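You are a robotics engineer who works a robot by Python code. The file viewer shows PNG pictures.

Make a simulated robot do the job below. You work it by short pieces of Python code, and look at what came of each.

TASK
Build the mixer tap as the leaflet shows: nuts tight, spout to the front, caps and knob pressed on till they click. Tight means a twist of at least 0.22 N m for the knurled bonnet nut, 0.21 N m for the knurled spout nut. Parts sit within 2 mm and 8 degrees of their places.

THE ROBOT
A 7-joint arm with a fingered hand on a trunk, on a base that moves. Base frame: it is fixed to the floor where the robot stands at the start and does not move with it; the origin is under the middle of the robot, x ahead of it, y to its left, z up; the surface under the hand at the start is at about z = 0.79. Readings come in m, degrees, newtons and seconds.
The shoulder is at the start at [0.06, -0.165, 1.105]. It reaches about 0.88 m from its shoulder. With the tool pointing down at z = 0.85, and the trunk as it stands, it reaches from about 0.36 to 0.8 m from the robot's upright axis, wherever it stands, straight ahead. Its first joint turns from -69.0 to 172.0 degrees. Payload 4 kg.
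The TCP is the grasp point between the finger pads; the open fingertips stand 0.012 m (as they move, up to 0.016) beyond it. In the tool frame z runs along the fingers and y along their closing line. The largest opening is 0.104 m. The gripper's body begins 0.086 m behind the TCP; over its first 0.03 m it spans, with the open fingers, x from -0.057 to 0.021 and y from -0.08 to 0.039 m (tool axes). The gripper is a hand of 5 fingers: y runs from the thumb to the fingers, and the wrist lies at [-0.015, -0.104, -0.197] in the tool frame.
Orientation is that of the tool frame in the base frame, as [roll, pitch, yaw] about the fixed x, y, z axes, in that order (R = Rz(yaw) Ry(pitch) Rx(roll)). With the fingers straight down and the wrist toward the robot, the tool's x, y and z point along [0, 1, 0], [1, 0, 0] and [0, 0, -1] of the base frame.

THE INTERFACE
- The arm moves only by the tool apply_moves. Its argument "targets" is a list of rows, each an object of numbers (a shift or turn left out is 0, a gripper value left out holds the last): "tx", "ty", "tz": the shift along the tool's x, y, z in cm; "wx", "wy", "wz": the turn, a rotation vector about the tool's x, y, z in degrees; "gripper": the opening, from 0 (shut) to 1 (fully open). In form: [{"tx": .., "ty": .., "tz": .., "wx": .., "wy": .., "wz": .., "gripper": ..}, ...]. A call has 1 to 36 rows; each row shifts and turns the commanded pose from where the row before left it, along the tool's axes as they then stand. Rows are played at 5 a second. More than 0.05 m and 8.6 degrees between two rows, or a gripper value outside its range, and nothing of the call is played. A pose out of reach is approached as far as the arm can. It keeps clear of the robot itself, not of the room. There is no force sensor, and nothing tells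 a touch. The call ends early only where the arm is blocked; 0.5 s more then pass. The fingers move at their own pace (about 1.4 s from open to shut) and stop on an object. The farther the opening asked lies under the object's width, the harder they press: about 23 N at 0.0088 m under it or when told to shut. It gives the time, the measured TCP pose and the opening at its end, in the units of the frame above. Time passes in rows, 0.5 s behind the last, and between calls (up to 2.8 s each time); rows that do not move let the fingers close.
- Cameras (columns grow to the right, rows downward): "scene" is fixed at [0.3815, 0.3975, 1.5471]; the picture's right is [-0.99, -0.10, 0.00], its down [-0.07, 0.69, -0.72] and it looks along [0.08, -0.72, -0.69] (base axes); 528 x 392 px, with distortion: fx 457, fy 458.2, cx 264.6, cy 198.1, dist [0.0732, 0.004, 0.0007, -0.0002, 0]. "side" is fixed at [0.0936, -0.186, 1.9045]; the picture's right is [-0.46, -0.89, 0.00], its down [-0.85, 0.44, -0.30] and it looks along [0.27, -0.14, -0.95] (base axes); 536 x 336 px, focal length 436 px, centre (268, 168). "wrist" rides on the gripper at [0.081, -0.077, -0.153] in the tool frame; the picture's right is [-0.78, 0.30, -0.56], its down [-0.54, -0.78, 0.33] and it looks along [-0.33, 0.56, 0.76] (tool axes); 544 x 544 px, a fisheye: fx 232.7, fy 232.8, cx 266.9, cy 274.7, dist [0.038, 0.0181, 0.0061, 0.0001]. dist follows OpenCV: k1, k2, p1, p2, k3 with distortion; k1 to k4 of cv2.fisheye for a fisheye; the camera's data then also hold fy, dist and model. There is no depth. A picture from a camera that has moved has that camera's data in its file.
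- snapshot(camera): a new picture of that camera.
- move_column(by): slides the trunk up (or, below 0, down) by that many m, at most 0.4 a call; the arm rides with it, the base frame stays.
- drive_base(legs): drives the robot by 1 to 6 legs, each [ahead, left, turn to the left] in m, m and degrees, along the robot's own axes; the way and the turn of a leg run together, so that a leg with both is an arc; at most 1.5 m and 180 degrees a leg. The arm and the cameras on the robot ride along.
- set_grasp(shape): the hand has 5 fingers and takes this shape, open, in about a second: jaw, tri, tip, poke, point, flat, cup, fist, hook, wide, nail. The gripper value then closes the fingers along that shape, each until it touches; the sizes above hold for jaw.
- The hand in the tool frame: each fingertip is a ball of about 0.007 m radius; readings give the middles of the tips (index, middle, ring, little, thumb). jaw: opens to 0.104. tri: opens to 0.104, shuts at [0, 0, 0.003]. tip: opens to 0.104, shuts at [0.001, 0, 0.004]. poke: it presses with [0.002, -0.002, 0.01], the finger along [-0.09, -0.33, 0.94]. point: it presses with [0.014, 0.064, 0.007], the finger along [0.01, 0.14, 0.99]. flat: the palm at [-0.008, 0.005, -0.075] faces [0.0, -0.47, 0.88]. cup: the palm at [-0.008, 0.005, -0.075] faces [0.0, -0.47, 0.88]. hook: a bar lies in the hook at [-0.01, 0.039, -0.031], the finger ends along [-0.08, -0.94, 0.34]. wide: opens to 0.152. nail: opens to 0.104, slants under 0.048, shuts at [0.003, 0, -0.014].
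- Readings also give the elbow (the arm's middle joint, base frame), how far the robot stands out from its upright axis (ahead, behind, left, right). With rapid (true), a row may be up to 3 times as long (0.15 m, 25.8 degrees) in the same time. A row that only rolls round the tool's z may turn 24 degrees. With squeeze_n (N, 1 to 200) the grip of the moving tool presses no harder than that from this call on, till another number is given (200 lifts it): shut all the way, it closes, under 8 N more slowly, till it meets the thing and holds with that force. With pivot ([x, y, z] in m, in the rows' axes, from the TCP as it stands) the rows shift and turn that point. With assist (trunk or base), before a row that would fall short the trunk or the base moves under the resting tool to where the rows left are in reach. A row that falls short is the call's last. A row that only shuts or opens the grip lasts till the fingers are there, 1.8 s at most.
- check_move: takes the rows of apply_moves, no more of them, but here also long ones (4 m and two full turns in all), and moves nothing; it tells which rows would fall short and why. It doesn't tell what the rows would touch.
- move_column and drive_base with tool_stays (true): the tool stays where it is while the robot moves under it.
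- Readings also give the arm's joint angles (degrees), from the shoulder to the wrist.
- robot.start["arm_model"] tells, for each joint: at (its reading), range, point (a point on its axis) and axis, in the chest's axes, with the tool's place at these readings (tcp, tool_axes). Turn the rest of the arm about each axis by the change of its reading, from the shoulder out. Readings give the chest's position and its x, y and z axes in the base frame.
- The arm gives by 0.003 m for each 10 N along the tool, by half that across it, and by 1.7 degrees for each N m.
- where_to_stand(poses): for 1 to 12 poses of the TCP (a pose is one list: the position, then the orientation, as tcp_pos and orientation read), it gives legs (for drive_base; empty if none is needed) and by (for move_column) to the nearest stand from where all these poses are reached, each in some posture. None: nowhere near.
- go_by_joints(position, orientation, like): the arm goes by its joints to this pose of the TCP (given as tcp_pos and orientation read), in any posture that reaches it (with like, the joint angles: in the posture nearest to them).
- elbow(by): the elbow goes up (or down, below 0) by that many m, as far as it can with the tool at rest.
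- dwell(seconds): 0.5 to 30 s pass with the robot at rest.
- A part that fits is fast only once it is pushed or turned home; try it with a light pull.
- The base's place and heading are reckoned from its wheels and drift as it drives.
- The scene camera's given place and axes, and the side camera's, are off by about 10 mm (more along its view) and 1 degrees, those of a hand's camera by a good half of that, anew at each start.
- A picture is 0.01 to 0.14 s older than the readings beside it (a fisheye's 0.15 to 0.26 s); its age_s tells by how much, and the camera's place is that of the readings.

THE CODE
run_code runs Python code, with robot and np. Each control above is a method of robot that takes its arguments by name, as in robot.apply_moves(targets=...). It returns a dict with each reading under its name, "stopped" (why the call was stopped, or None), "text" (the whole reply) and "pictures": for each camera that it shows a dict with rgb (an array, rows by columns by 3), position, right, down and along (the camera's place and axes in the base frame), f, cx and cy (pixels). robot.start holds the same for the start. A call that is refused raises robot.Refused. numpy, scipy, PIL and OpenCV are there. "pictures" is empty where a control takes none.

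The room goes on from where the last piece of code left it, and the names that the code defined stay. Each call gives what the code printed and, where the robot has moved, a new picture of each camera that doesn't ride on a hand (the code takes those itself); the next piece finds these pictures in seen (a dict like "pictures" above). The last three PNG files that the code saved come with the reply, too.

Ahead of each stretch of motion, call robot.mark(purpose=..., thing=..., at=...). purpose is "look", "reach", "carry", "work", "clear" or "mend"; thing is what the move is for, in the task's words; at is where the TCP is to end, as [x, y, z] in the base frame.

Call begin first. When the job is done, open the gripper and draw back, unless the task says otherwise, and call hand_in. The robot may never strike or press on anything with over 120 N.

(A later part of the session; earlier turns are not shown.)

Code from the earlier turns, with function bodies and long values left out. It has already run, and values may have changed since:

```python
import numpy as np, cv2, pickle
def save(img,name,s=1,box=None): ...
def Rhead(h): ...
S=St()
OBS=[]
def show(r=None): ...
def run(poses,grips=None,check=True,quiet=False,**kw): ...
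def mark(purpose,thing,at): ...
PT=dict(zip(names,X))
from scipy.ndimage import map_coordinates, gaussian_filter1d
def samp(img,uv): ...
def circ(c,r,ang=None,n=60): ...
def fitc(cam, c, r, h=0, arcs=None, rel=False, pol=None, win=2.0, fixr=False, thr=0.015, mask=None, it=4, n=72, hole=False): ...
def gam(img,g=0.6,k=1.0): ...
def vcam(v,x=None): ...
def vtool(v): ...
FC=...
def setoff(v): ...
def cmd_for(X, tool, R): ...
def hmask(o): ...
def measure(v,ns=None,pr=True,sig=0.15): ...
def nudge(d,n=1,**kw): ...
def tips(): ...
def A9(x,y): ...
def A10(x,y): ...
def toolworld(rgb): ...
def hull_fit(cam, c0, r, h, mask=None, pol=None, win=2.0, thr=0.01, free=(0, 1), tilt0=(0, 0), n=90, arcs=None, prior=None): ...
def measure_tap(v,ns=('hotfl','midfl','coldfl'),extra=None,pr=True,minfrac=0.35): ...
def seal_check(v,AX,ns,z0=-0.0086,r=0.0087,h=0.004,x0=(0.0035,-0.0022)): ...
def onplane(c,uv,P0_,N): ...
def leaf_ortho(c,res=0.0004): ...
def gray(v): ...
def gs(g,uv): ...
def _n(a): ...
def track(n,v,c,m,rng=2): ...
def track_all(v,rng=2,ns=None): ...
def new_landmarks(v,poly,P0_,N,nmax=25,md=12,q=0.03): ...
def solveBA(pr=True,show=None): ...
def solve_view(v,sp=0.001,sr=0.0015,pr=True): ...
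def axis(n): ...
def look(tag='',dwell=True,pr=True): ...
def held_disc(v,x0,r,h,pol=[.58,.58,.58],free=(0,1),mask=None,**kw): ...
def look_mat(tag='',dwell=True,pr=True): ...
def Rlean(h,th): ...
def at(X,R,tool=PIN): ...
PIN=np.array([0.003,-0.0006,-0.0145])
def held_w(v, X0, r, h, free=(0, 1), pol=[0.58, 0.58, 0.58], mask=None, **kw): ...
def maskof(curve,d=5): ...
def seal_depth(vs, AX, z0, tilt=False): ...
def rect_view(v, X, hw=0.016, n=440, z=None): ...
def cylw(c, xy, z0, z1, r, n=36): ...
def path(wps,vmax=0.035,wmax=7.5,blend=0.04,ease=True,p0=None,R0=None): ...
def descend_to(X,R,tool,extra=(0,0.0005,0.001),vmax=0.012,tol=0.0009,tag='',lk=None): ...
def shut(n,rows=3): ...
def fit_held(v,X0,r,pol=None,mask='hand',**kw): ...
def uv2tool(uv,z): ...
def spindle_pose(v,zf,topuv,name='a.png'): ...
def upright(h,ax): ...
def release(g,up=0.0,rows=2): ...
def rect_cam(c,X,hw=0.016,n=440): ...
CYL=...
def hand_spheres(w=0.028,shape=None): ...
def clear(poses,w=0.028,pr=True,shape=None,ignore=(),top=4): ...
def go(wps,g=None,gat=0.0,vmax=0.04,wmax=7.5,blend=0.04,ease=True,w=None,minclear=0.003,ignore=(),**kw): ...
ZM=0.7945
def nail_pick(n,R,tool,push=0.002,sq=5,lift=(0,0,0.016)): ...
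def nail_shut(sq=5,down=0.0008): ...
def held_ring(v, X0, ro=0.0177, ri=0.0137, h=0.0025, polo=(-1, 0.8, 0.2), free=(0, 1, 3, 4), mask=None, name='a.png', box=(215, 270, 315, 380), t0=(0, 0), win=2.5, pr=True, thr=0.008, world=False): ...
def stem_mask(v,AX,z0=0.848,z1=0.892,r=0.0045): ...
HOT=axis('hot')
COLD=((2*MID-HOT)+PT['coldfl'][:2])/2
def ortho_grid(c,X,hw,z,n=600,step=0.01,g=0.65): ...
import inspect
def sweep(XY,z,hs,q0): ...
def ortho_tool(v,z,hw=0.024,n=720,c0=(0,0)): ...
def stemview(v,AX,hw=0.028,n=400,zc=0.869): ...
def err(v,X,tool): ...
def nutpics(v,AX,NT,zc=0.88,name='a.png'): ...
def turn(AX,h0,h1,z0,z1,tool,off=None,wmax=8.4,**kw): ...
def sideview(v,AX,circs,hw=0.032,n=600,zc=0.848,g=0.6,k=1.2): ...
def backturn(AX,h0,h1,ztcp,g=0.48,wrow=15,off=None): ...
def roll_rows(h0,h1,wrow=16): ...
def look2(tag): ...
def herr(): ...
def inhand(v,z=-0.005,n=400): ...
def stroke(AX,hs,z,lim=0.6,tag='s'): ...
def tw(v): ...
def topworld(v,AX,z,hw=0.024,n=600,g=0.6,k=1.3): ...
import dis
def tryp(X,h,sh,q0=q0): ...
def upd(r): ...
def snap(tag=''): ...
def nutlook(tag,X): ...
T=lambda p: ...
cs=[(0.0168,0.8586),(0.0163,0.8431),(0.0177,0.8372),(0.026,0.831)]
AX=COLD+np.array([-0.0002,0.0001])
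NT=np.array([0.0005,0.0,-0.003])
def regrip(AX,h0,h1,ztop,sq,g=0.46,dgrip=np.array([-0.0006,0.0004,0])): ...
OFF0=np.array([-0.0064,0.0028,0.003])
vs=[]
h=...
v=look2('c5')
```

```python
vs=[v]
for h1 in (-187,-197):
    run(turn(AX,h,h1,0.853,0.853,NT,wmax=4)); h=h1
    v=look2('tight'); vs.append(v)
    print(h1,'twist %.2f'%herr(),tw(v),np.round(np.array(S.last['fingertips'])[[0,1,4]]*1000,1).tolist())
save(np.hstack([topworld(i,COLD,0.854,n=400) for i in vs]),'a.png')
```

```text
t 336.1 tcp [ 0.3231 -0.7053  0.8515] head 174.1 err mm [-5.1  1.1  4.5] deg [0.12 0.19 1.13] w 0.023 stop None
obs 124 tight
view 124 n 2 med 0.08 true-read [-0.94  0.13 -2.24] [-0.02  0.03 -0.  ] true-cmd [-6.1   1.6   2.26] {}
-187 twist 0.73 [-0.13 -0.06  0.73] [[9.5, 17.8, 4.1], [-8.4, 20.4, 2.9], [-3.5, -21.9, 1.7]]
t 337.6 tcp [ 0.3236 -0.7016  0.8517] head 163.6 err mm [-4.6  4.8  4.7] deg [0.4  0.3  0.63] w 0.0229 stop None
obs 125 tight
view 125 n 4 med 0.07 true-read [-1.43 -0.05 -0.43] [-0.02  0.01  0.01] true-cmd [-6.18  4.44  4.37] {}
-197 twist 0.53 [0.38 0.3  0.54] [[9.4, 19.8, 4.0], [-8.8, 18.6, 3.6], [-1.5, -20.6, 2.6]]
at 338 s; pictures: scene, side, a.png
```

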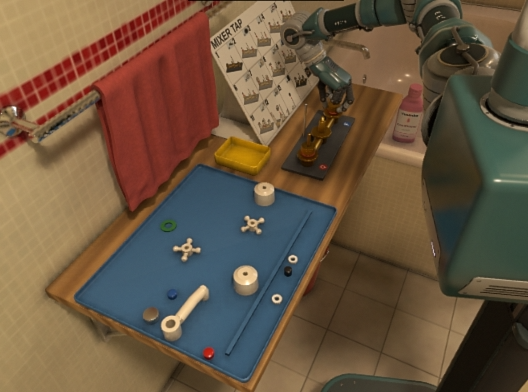

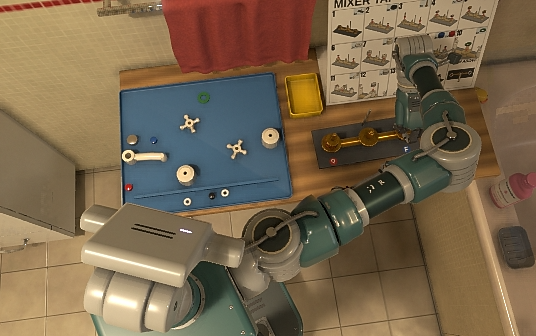

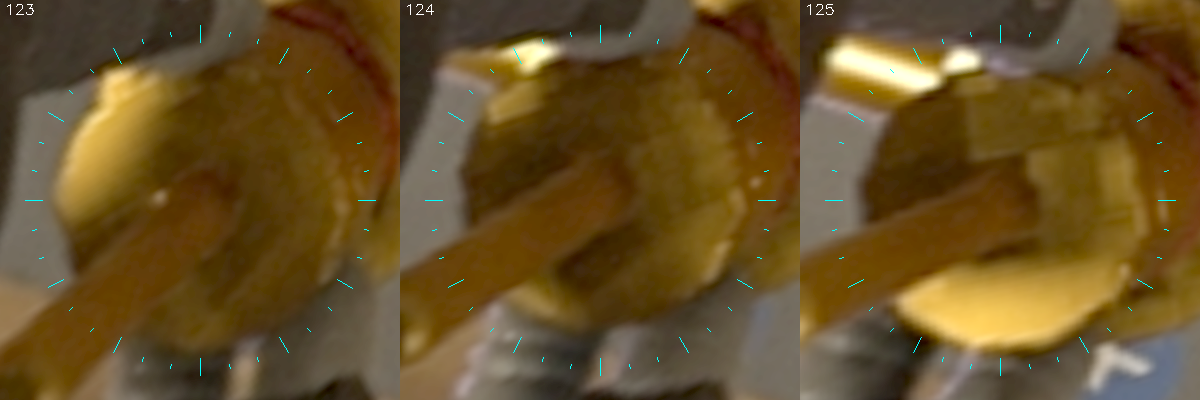

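```python
CYL['coldnut']=(COLD[0],COLD[1],0.0175,0.8545)
print([(i,o['tag'],o['shape'],round(o['width'],3)) for i,o in enumerate(OBS) if o['shape']=='nail'][:20])
for i,o in enumerate(OBS):
    if o['shape']=='nail' and i<30: print(i,o['width'],np.round(o['tips']*1000,1).tolist())
print({k:(np.round(v[0]*1000,1).tolist(),v[1]) for k,v in hand_spheres(0.028,'nail').items()})
cands=[]
for i in range(len(OBS)):
    c=vcam(i); uv=c.proj(PT['wash2'][None])[0]
    if np.hypot(*(uv-272))<235 and not hmask(OBS[i])[int(uv[1]),int(uv[0])]: cands.append((round(float(np.linalg.norm(c.p-PT['wash2'])),3),i))
print(sorted(cands)[:8])
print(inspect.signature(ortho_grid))
```

```text
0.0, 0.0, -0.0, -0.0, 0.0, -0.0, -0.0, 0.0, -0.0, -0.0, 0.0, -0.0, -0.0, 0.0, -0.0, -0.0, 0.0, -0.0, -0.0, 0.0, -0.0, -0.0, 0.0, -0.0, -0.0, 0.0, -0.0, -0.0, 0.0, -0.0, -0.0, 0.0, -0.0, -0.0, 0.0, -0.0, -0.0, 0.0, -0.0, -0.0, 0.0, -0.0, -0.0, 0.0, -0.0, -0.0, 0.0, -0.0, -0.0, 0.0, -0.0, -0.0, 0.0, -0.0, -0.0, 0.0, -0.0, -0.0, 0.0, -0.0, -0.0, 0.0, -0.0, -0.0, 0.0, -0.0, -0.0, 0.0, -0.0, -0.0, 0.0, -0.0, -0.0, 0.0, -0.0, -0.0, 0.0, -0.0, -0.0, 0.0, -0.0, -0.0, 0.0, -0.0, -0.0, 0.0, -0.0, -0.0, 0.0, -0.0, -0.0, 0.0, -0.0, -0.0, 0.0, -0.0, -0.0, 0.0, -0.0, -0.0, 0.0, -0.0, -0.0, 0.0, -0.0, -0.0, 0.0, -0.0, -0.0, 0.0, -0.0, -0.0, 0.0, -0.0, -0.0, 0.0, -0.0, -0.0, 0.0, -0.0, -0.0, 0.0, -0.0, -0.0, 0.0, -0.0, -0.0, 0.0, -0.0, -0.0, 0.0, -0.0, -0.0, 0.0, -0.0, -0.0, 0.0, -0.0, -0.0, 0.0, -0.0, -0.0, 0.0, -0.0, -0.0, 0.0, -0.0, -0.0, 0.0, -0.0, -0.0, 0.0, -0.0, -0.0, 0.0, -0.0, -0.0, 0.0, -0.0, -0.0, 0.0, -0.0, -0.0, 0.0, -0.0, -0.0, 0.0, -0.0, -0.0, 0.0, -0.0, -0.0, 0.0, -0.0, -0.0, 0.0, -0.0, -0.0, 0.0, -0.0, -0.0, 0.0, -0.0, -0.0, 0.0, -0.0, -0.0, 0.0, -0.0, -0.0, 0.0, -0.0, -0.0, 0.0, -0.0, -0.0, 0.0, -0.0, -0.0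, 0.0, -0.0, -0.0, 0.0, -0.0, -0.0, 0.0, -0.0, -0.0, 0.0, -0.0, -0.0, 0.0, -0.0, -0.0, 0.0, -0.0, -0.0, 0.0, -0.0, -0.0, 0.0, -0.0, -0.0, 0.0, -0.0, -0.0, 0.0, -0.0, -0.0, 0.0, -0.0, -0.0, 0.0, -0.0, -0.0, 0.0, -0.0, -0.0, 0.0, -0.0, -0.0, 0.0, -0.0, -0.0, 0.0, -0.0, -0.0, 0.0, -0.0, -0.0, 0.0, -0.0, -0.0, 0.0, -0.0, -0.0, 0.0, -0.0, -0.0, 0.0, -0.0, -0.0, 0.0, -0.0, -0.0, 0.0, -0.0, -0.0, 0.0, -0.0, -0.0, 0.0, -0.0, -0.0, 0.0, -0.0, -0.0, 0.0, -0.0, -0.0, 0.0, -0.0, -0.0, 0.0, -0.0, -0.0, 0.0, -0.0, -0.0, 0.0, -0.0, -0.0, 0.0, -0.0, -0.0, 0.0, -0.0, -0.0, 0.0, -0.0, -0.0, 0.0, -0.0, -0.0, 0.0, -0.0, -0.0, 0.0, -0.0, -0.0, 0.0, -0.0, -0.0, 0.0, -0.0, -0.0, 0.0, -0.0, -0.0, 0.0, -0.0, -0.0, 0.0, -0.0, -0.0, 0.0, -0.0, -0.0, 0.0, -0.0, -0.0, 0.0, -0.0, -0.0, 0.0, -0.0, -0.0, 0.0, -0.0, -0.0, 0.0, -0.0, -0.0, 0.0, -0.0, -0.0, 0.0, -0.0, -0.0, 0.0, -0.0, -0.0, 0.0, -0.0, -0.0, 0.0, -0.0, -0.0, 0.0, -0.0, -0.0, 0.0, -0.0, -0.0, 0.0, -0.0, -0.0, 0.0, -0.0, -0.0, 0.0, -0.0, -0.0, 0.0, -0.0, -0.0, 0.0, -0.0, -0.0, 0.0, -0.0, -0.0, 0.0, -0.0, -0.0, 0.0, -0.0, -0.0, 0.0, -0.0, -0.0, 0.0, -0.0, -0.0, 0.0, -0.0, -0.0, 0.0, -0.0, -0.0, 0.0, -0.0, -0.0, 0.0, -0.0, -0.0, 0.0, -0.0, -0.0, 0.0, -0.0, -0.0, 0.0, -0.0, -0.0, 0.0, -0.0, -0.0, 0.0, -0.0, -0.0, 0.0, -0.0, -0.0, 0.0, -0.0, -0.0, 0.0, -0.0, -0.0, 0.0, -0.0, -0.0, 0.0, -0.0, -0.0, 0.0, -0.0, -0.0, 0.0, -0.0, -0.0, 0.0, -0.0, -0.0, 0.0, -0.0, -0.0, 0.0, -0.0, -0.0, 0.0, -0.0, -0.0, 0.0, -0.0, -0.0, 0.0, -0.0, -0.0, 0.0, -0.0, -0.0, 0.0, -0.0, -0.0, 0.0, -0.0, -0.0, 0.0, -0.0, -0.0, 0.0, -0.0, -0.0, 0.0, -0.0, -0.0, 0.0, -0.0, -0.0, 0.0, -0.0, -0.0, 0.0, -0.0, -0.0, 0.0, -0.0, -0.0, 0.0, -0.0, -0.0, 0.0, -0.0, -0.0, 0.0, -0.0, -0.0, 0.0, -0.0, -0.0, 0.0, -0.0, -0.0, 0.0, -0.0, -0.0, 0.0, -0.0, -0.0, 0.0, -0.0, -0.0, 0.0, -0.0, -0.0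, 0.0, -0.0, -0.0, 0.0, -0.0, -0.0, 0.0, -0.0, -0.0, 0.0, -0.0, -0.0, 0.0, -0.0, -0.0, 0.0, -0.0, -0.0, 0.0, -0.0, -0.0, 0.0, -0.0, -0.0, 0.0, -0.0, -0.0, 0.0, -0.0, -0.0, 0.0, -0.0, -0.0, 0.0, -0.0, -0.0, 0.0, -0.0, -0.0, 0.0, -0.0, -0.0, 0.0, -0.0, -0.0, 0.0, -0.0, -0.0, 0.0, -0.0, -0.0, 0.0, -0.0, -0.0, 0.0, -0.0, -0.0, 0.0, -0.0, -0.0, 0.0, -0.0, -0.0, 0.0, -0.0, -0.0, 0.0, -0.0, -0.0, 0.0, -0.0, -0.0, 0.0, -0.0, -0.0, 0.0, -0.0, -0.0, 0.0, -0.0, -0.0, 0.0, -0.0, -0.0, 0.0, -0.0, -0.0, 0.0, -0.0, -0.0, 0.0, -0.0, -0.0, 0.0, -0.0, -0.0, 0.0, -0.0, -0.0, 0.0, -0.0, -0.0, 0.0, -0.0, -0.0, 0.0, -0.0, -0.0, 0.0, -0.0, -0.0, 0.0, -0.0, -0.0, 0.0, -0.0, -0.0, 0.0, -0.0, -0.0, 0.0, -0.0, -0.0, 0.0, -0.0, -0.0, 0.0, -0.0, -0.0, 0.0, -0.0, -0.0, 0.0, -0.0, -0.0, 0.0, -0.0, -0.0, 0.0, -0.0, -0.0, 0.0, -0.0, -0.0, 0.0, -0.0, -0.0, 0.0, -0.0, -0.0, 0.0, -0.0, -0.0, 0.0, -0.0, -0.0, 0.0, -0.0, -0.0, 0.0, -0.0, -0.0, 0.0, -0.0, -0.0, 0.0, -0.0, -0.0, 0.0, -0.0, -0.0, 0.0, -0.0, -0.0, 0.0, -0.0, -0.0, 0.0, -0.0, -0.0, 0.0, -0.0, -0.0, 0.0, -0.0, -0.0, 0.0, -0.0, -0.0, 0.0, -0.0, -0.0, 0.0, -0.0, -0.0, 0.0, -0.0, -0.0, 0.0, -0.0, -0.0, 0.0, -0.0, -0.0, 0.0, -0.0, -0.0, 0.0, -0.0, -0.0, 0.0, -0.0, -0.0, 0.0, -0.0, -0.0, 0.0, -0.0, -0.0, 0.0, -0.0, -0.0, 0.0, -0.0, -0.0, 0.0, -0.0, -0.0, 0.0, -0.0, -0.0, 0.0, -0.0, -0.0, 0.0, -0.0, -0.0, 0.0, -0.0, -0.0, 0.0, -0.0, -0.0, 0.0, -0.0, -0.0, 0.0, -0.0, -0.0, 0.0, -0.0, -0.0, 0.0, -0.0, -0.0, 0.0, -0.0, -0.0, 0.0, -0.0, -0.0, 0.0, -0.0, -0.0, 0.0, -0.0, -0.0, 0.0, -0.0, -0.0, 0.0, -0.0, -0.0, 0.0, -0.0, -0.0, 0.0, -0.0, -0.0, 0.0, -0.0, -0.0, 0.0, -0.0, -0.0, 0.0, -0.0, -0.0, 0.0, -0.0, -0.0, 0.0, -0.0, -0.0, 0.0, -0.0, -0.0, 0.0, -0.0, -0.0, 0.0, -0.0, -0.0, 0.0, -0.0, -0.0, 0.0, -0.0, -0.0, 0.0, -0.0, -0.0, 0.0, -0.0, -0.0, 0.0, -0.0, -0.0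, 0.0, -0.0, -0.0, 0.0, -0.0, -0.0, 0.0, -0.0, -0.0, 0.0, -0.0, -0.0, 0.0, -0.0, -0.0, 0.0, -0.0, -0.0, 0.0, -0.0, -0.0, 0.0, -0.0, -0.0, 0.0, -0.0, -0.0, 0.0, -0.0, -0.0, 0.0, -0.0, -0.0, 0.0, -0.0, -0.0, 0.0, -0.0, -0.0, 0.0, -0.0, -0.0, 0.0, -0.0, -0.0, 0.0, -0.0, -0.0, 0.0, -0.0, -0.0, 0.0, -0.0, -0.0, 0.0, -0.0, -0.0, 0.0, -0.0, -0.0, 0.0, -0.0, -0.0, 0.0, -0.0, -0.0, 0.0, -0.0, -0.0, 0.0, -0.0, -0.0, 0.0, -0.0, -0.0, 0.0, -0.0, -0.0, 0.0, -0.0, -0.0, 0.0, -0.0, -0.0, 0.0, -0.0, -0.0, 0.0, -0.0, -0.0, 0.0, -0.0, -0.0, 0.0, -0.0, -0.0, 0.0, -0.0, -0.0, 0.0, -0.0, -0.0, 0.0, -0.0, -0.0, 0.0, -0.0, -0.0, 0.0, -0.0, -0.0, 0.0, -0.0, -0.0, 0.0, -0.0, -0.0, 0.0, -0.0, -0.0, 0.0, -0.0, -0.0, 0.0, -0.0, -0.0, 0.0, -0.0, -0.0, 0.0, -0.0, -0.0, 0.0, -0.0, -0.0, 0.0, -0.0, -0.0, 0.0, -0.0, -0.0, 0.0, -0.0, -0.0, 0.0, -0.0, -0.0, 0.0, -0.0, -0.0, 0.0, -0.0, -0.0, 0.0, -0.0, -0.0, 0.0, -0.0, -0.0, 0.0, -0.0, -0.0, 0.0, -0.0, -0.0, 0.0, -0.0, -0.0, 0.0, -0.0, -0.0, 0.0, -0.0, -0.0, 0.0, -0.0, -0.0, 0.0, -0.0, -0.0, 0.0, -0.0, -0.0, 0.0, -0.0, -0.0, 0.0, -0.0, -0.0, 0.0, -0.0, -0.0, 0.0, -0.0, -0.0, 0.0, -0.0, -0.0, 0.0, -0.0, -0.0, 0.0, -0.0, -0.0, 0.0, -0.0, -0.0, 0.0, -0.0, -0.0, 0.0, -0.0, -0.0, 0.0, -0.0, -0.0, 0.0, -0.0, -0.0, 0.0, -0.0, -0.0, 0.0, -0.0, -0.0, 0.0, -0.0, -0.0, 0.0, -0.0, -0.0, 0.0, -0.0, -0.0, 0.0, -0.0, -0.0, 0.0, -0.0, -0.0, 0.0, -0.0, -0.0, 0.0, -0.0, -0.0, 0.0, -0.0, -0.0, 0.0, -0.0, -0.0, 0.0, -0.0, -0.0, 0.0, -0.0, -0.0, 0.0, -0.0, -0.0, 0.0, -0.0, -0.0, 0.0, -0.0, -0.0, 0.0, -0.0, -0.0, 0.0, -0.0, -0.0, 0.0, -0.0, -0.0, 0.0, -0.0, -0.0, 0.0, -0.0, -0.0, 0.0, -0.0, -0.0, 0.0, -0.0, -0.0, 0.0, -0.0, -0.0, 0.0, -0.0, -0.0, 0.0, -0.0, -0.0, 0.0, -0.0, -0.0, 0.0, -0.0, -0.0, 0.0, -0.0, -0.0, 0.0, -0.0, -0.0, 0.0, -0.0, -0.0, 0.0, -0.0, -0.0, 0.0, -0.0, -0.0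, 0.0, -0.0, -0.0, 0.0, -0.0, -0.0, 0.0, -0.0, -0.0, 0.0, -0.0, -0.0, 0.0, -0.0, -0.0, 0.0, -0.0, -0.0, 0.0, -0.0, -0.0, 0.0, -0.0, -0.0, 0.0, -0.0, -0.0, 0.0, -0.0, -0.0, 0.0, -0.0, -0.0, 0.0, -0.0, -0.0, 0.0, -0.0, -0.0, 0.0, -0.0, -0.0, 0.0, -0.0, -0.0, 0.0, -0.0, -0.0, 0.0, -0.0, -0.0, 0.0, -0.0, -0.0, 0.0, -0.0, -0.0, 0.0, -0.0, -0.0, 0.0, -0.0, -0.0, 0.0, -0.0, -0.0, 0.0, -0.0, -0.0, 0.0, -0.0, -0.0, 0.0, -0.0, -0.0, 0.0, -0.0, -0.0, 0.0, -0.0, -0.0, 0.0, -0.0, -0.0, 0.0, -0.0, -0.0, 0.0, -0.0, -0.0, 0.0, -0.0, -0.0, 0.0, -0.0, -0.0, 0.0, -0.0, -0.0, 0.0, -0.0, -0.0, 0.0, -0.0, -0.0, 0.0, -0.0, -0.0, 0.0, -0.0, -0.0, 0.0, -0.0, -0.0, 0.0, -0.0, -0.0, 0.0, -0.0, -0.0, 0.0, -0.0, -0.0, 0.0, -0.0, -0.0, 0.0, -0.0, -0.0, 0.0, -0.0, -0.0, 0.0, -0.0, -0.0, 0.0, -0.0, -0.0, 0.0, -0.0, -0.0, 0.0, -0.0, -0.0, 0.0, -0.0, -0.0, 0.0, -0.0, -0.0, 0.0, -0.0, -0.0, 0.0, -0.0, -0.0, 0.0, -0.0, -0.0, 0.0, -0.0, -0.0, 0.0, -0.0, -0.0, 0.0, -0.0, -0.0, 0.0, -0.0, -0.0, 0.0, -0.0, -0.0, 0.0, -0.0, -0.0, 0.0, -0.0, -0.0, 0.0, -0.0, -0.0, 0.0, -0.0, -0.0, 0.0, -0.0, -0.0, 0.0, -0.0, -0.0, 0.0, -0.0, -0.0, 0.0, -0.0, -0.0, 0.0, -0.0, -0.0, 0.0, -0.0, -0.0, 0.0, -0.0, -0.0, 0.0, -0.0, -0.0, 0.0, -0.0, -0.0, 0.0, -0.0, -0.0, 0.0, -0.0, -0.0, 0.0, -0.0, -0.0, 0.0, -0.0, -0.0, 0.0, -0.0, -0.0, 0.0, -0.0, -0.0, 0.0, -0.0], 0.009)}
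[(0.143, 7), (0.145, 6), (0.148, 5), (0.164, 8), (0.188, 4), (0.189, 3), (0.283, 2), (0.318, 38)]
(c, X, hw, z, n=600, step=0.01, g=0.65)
at 338 s; pictures: none, as the robot has not moved
```

```python
print([(i,o['tag'],round(o['width'],3)) for i,o in enumerate(OBS) if o['shape']=='nail'][:16])
for i in (5,6,7,8,47,48,49,50):
    o=OBS[i]; print(i,o['shape'],o['width'],np.round(np.array(o['tips'])*1000,1).tolist())
print({k:(np.round(np.array(v[0])*1000,1).tolist(),v[1]) for k,v in hand_spheres(0.028,'nail').items()})
Xm=np.array([0.405,-0.185,0.799])
save(np.hstack([ortho_grid(vcam(5),Xm,0.06,0.7995),ortho_grid(vcam(3),Xm,0.06,0.7995)]),'a.png')
save(gam(vcam(6).rgb),'w.png',4,box=(150,230,370,470))
```

```text
[(1, 'way1', 0.028), (2, 'way2', 0.028), (3, 'above seal1', 0.028), (4, 'above seal1 rest', 0.028), (5, 'seal1 hover', 0.028), (6, 'seal1 touch', 0.029), (7, 'seal1 gripped', 0.014), (8, 'seal1 lifted', 0.013), (9, 'way to hot', 0.013), (10, 'above hot', 0.012), (11, 'seal over hot', 0.012), (12, 'seal at hot rim', 0.012), (13, 'seal at hot rim', 0.012), (14, 'seal eased', 0.012), (15, 'released', 0.029), (16, 'after seal1', 0.029)]
5 nail 0.0276 [[2.7, 21.1, -14.1], [-9.0, -4.8, -47.2], [-24.8, -6.3, -55.4], [-36.0, -7.3, -61.0], [1.9, -22.4, -15.3]]
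6 nail 0.0286 [[2.7, 21.1, -14.1], [-9.0, -4.8, -47.2], [-24.8, -6.3, -55.4], [-36.0, -7.3, -61.0], [1.9, -22.4, -15.3]]
7 nail 0.0142 [[3.1, 13.6, -14.3], [-8.2, -4.2, -47.9], [-25.0, -7.7, -56.1], [-35.9, -8.4, -62.8], [2.3, -15.1, -15.5]]
8 nail 0.0129 [[3.1, 13.6, -14.3], [-9.4, -3.4, -56.9], [-24.8, -5.9, -64.2], [-36.8, -5.8, -68.7], [2.3, -15.1, -15.5]]
47 tip 0.027 [[0.4, 21.0, 2.9], [-9.2, -2.6, -46.5], [-24.4, -7.1, -54.4], [-36.2, -8.5, -62.0], [0.3, -21.9, 2.9]]
48 nail 0.047 [[1.4, 31.8, -13.9], [-9.2, -2.6, -46.5], [-24.4, -7.1, -54.4], [-36.2, -8.5, -62.0], [0.6, -31.3, -14.6]]
49 nail 0.0471 [[1.4, 31.8, -13.9], [-9.2, -2.6, -46.5], [-24.4, -7.1, -54.4], [-36.2, -8.5, -62.0], [1.5, -31.2, -15.1]]
50 nail 0.0285 [[2.7, 20.4, -12.5], [-9.1, -3.2, -53.8], [-24.9, -5.8, -62.2], [-36.6, -7.4, -66.7], [2.3, -24.4, -15.3]]
{'k1': ([10.0, 33.0, -78.0], 0.013), 'k2': ([-20.0, 33.0, -78.0], 0.013), 'k3': ([-46.0, 30.0, -78.0], 0.012), 'thb': ([3.0, -45.0, -70.0], 0.018), 'body': ([-5.0, -60.0, -120.0], 0.032), 'cam': ([81.0, -75.0, -153.0], 0.028), 'wrist': ([-15.0, -104.0, -197.0], 0.058), 'palm': ([-10.0, 2.0, -90.0], 0.015), 'tipI': ([3.0, 21.0, -14.0], 0.0072), 'tipT': ([2.0, -22.0, -15.0], 0.0082), 'DIP': ([3.0, 32.0, -23.0], 0.008), 'PIP': ([4.0, 44.0, -41.0], 0.009), 'IP': ([2.0, -43.0, -27.0], 0.0105), 'm': ([-9.0, 2.0, -33.0], 0.008), 'mt': ([-9.0, -5.0, -47.0], 0.0075), 'm2': ([-9.0, 28.0, -36.0], 0.009), 'r': ([-26.0, 0.0, -38.0], 0.008), 'r2': ([-26.0, 28.0, -40.0], 0.009), 'l': ([-43.0, 0.0, -50.0], 0.008), 'l2': ([-46.0, 22.0, -48.0], 0.009)}
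at 338 s; pictures: a.png, w.png
```

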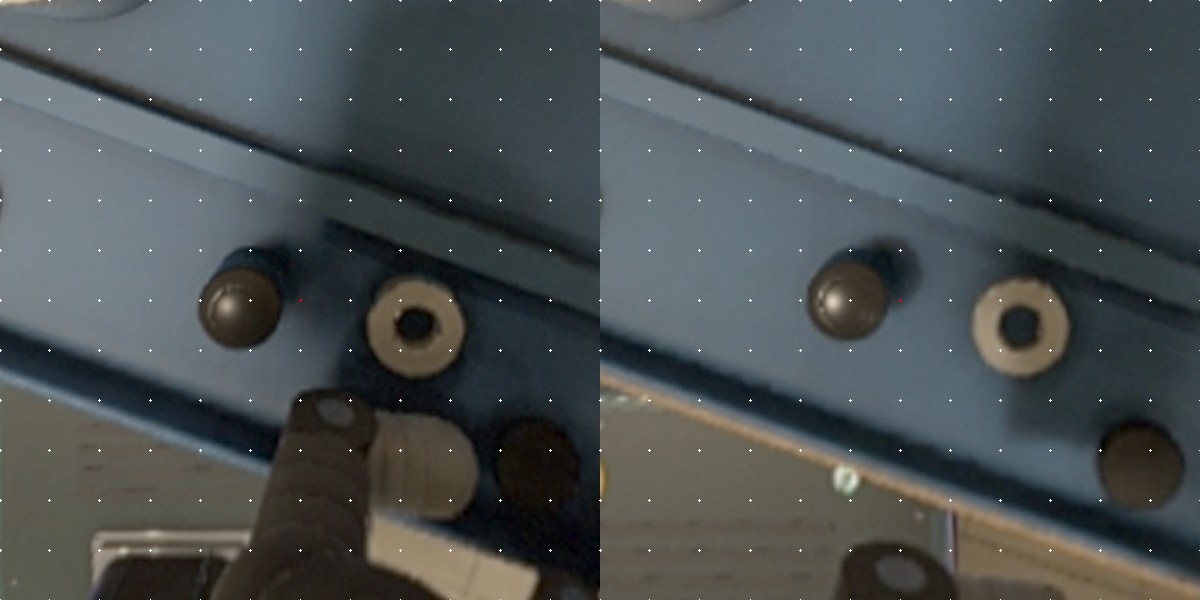

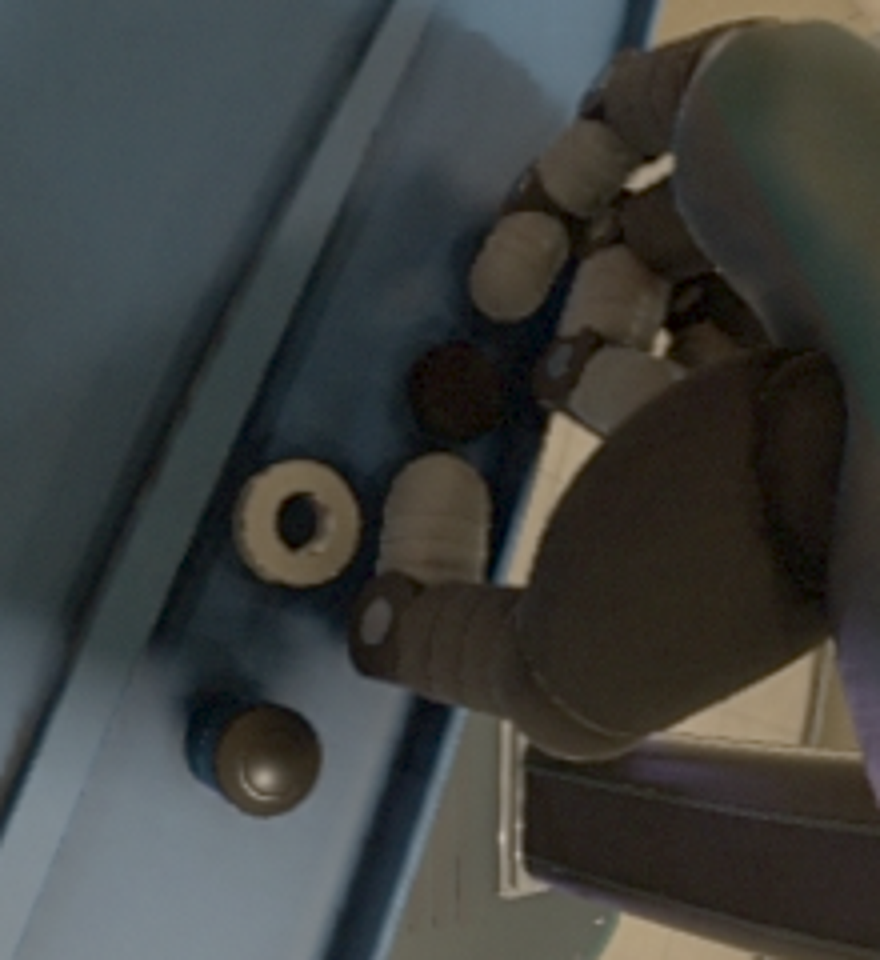

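```python
for i in (3,4,5,6,7,8,62,63):
    c=vcam(i); out=[]
    f=fitc(c,np.r_[PT['wash2'][:2],0.7988],0.0096,pol=[-0.58,-0.58,-0.58]); out+=[f['c'][:2].round(4),round(f['r']*1000,2),round(f['frac'],2)]
    print(i,c.p.round(3),out)
Xk=np.array([0.4085,-0.175,0.803])
ims=[]
for i in (3,5,6,62):
    vc=rect_view(i,Xk,0.02,300); im=np.ascontiguousarray(gam(vc.rgb,0.5,1.2))
    for r_,z in((0.008,0.7945),(0.008,0.809)):
        for q_ in vc.proj(circ(np.r_[Xk[:2],z],r_,n=24)): cv2.circle(im,tuple(np.round(q_).astype(int)),1,(0,255,255),-1)
    cv2.putText(im,'%d az%.0f el%.0f'%(i,vc.az,vc.ang),(4,14),0,0.5,(255,255,255),1); ims.append(im)
save(np.hstack(ims),'a.png')
Xw=PT['wash2']
save(np.hstack([ortho_grid(vcam(5),Xw,0.03,0.801,step=0.005),ortho_grid(vcam(62),Xw,0.03,0.801,step=0.005)]),'b.png')
```

```text
3 [ 0.448 -0.194  0.98 ] [array([ 0.3995, -0.2091]), np.float64(9.47), 0.96]
4 [ 0.448 -0.194  0.98 ] [array([ 0.3991, -0.2082]), np.float64(9.47), 0.96]
5 [ 0.456 -0.199  0.935] [array([ 0.399 , -0.2081]), np.float64(9.44), 0.96]
6 [ 0.457 -0.2    0.931] [array([ 0.3989, -0.2078]), np.float64(9.41), 0.97]
7 [ 0.457 -0.2    0.929] [array([ 0.3992, -0.2081]), np.float64(9.32), 0.99]
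8 [ 0.457 -0.2    0.952] [array([ 0.399 , -0.2082]), np.float64(9.4), 0.97]
62 [ 0.47 -0.29  0.98] [array([ 0.3991, -0.2083]), np.float64(9.39), 1.0]
63 [ 0.467 -0.291  0.953] [array([ 0.399 , -0.2081]), np.float64(9.38), 1.0]
at 338 s; pictures: a.png, b.png
```

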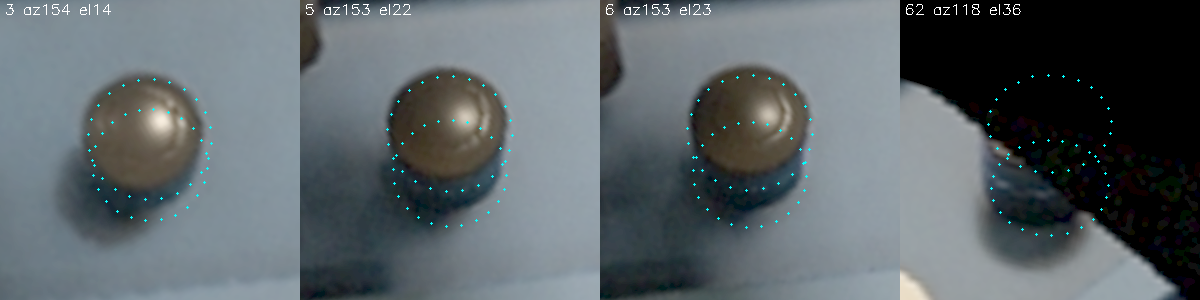

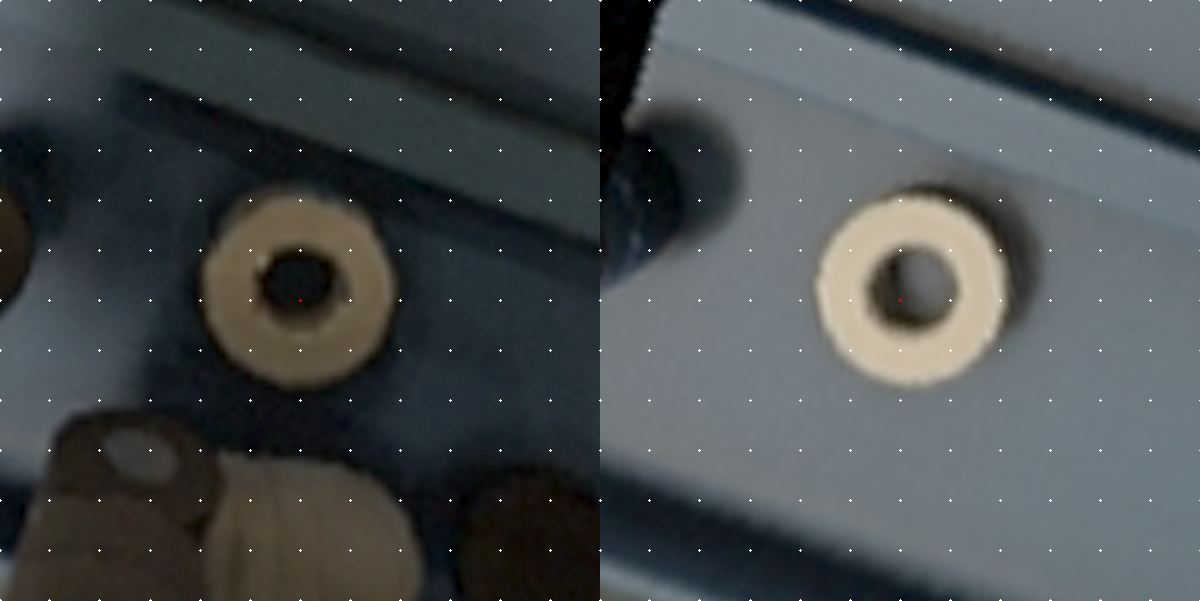

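```python
PT['wash2']=np.array([0.399,-0.2082,0.7988]); PT['knob']=np.array([0.4073,-0.1748,0.809]); CYL['knob']=(0.4073,-0.1748,0.0078,0.8095)
FC['wash1']=(0.0094,0,FC['wash1'][2]); FC['wash2']=(0.0094,0,FC['wash2'][2])
for n in ('nutA','nutB'): FC.pop(n,None)
print(PIN, S.last['joint angles'])
```

```text
[ 0.003  -0.0006 -0.0145] [76.8, 93.8, -103.1, 70.6, -85.1, 102.6, -8.2]
at 338 s; pictures: none, as the robot has not moved
```

```python
mark('clear','bonnet nut',np.r_[COLD[:2],0.925])
p1=np.r_[AX,0.852]-OFF0
ps=[(p1,S.R)]*5; gs=[0.46]+[None]*4
hs=roll_rows(-197,-106,18); ps+=[(p1+[0,0,0.004*(i+1)/len(hs)],Rhead(h)) for i,h in enumerate(hs)]; gs+=[None]*len(hs)
run(ps,gs,squeeze_n=200)
v=look('cold nut done'); print(S.off*1000,tw(v)); _=measure_tap(v)
cs=[(0.0168,0.854),(0.0173,0.8375),(0.026,0.831)]
save(np.hstack([sideview(v,COLD,cs),sideview(93,HOT,cs)]),'b.png')
z0=S.last['tcp_pos'][2]
upd(robot.move_column(by=0.07)); print(S.last['tcp_pos'],S.last['stopped'],S.last['chest position'])
S.p=S.p+[0,0,0.07]
mark('reach','white washer',np.r_[PT['wash1'][:2],0.788])
upd(robot.set_grasp(shape='nail')); show()
```

```text
t 340.9 tcp [ 0.3211 -0.7031  0.858 ] head -105.7 err mm [-7.   3.8  5. ] deg [0.15 0.17 0.33] w 0.0488 stop None
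obs 126 cold nut done
Traceback (most recent call last):
  File "code147", line 7, in <module>
    v=look('cold nut done'); print(S.off*1000,tw(v)); _=measure_tap(v)
  File "code30", line 5, in look
    k=track_all(v,3); solve_view(v,pr=False); k=track_all(v,1); solve_view(v,pr=pr); return v
TypeError: 'list' object is not callable
at 341 s; pictures: scene, side
```

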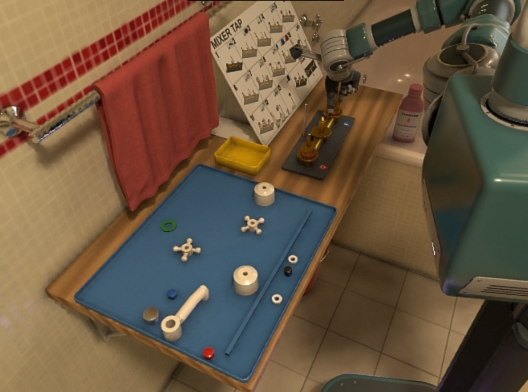

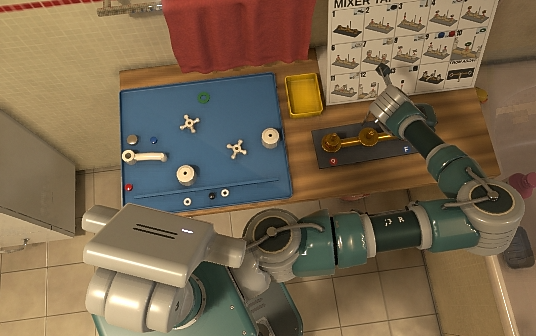

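```python
import gc,linecache,io,contextlib
print([o for o in gc.get_objects() if callable(o) and getattr(o,'__name__','')=='gs'])
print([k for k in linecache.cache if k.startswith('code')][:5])
b=io.StringIO()
with contextlib.redirect_stdout(b): dis.dis(track)
L=b.getvalue().split('\n')
idx=[i for i,l in enumerate(L) if '(gs' in l]
for i in idx: print('\n'.join(l[8:].strip()[:70] for l in L[i-2:i+26])); print('--')
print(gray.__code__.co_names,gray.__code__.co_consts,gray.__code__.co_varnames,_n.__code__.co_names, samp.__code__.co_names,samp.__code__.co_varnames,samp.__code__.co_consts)
```

```text
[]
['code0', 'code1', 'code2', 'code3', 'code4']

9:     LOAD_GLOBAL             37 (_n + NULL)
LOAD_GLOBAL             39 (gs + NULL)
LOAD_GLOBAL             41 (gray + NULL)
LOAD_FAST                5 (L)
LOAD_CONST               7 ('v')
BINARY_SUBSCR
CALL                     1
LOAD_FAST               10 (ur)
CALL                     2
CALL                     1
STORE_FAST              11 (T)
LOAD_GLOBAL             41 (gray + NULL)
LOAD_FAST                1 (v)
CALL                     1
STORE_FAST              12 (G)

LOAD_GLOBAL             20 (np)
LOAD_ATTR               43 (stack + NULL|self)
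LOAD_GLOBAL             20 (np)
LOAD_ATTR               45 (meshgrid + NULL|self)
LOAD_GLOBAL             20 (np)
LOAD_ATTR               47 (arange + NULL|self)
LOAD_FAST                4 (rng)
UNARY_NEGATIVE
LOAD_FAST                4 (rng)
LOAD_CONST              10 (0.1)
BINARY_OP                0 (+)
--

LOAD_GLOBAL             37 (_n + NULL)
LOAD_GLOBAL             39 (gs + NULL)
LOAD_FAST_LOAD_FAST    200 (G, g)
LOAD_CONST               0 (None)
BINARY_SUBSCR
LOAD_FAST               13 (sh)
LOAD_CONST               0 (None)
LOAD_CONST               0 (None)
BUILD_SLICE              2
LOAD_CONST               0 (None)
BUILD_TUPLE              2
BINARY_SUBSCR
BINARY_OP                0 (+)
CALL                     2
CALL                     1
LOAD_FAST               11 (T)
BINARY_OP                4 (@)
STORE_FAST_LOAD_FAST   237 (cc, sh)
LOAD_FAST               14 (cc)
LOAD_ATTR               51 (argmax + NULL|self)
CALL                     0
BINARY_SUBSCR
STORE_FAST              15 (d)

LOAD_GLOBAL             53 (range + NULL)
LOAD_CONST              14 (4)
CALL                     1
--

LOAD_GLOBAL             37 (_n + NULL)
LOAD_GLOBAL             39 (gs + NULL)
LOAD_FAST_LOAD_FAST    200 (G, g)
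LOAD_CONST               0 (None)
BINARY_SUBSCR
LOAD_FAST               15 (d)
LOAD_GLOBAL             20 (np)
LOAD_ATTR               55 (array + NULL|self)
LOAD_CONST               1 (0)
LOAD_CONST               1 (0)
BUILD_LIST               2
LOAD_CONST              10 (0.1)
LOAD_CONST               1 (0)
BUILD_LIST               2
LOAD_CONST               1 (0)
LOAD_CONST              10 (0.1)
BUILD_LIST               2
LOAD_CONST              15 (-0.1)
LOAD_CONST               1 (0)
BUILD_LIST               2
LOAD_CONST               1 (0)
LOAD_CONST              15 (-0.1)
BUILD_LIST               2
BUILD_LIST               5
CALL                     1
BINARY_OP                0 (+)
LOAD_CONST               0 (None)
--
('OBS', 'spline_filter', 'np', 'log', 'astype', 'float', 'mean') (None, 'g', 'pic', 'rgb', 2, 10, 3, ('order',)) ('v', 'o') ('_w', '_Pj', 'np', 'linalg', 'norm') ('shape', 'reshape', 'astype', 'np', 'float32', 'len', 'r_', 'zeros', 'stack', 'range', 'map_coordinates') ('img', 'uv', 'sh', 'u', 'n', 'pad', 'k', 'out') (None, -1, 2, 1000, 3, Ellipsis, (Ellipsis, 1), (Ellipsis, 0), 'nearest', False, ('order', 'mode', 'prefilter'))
at 341 s; pictures: none, as the robot has not moved
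```

```python
def gs(g,uv): return map_coordinates(g,[uv[...,1],uv[...,0]],order=3,mode='nearest',prefilter=False)
v=len(OBS)-1
track_all(v,3); solve_view(v,pr=False); track_all(v,1); solve_view(v); print(tw(v)); _=measure_tap(v)
cs=[(0.0168,0.854),(0.0173,0.8375),(0.026,0.831)]
save(np.hstack([sideview(v,COLD,cs),sideview(93,HOT,cs)]),'b.png')
z0=S.last['tcp_pos'][2]
upd(robot.move_column(by=0.065)); print(S.last['tcp_pos'],S.last['stopped'],S.last['chest position'])
S.p=S.p+[0,0,0.065]
mark('reach','white washer',np.r_[PT['wash1'][:2],0.788])
upd(robot.set_grasp(shape='nail')); show()
```

```text
view 126 n 42 med 0.06 true-read [0.06 0.58 0.71] [-0.03 -0.05  0.01] true-cmd [-5.54  3.64  4.01] {}
[0.31 0.06 0.14]
midfl [0.32 0.1 ] 0.92
coldfl [-0.32  0.58] 0.26
[0.3219009024224001, -0.7034954611182319, 0.9221] None [0.1129, -0.0708, 1.2449]
t 343.6 tcp [ 0.3219 -0.7033  0.9226] head -105.9 err mm [-6.2  3.6  4.6] deg [0.34 0.11 0.13] w 0.0987 stop None
at 344 s; pictures: scene, side, b.png
```

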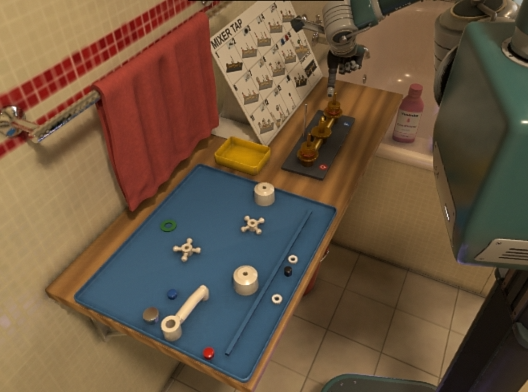

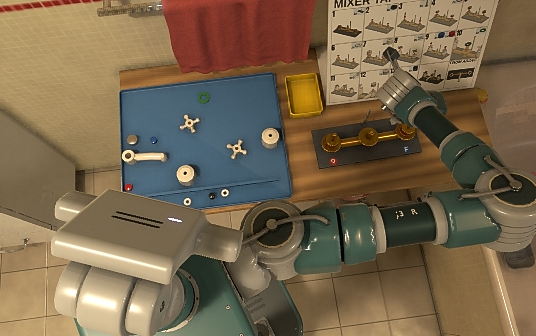

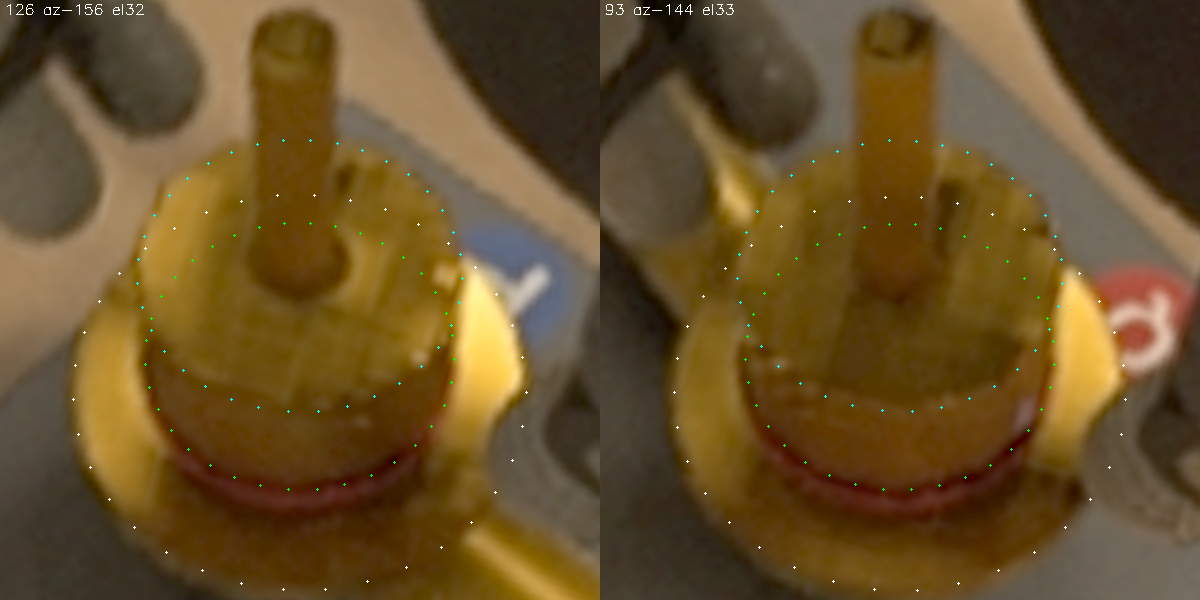

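```python
TW=np.array([0.0027,-0.0006,-0.0070])
R=Rlean(-108,5); S.offR=np.eye(3); S.off=np.array([-0.006,0.0036,0.003])
X=np.r_[PT['wash1'][:2],ZM+0.016]; t=at(X,R,TW)
go([(np.array([0.385,-0.55,0.922]),Rhead(-107)),(np.array([0.425,-0.38,0.885]),Rlean(-108,2)),(t+[-0.002,-0.012,0.03],R),(t,R,0.015)],vmax=0.045,g=0.27,w=0.05)
v=look_mat('above wash1'); print(S.off*1000,tw(v),S.last['joint angles'])
c=vcam(v); f=fitc(c,PT['wash1'],0.0094,fixr=True,win=4,pol=[-0.58,-0.58,-0.58],mask=hmask(OBS[v])); p,Rv=vtool(v); print(f['c'],f['frac'],Rv.T@(f['c']-p)*1000)
save(gam(c.rgb),'w2.png',2)
```

```text
close: {'knob': (0.0113, 'DIP')}
t 347.6 tcp [ 0.42   -0.11    0.8065] head -108.0 err mm [-6.7  4.9  6.2] deg [0.28 0.22 0.05] w 0.0291 stop None
obs 127 above wash1
view 127 n 30 med 0.09 true-read [-0.01 -0.14  0.39] [ 0.07  0.02 -0.1 ] true-cmd [-6.49  4.52  7.1 ] {'wash1': [0.2, -0.1], 'wash2': [-0.0, -0.0], 'shroud1': [-0.4, 0.3], 'shroud2': [0.0, -0.0], 'cross1': [0.2, -0.1], 'cross2': [-0.1, -0.2], 'C': [0.1, 0.3]}
[-6.4874  4.523   7.0997] [ 0.33  0.14 -0.05] [73.3, 11.5, -119.8, 109.0, -100.9, 98.9, 35.5]
[ 0.4229 -0.1113  0.7988] 0.8611111111111112 [2.24   0.097  8.7787]
at 348 s; pictures: scene, side, w2.png
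```

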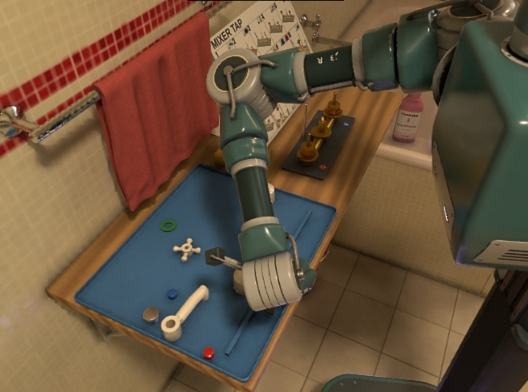

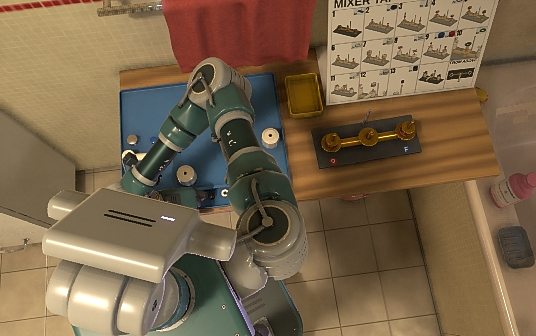

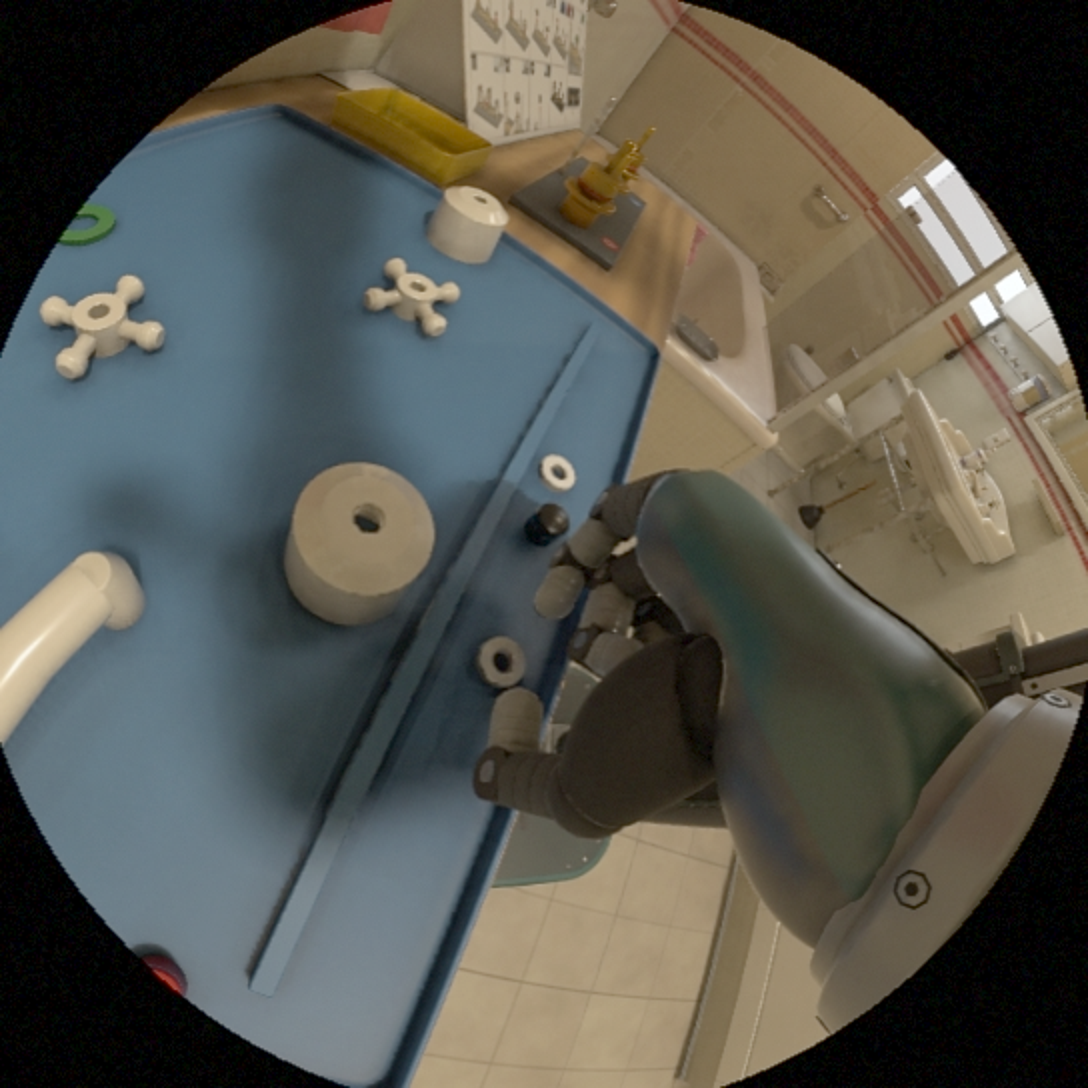

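```python
PT['wash1']=np.array([0.4229,-0.1113,0.7988])
BC=np.array([0.0026,-0.0006,-0.0146]); TW=BC+R.T@np.array([0,0,-0.0076])
v=nail_pick('wash1',R,TW,push=0.0015); print(TW*1000,OBS[v]['tips'][[0,4]]*1000)
save(gam(vcam(v).rgb),'w.png',8,box=(220,270,320,390))
```

```text
close: {'knob': (0.0057, 'PIP')}
t 349.5 tcp [ 0.4224 -0.1121  0.7862] head -107.9 err mm [-5.6  3.9  7.5] deg [0.35 0.1  0.06] w 0.0291 stop None
obs 128 wash1 touch
part in tool [ 1.0097 -0.7275 -7.4532] true-cmd [-5.6054  4.1163  8.2519]
[ 1.9376 -0.6    -7.0289] [[  1.5  21.  -13.8]
 [  1.4 -22.3 -14.2]]
at 350 s; pictures: scene, side, w.png
```

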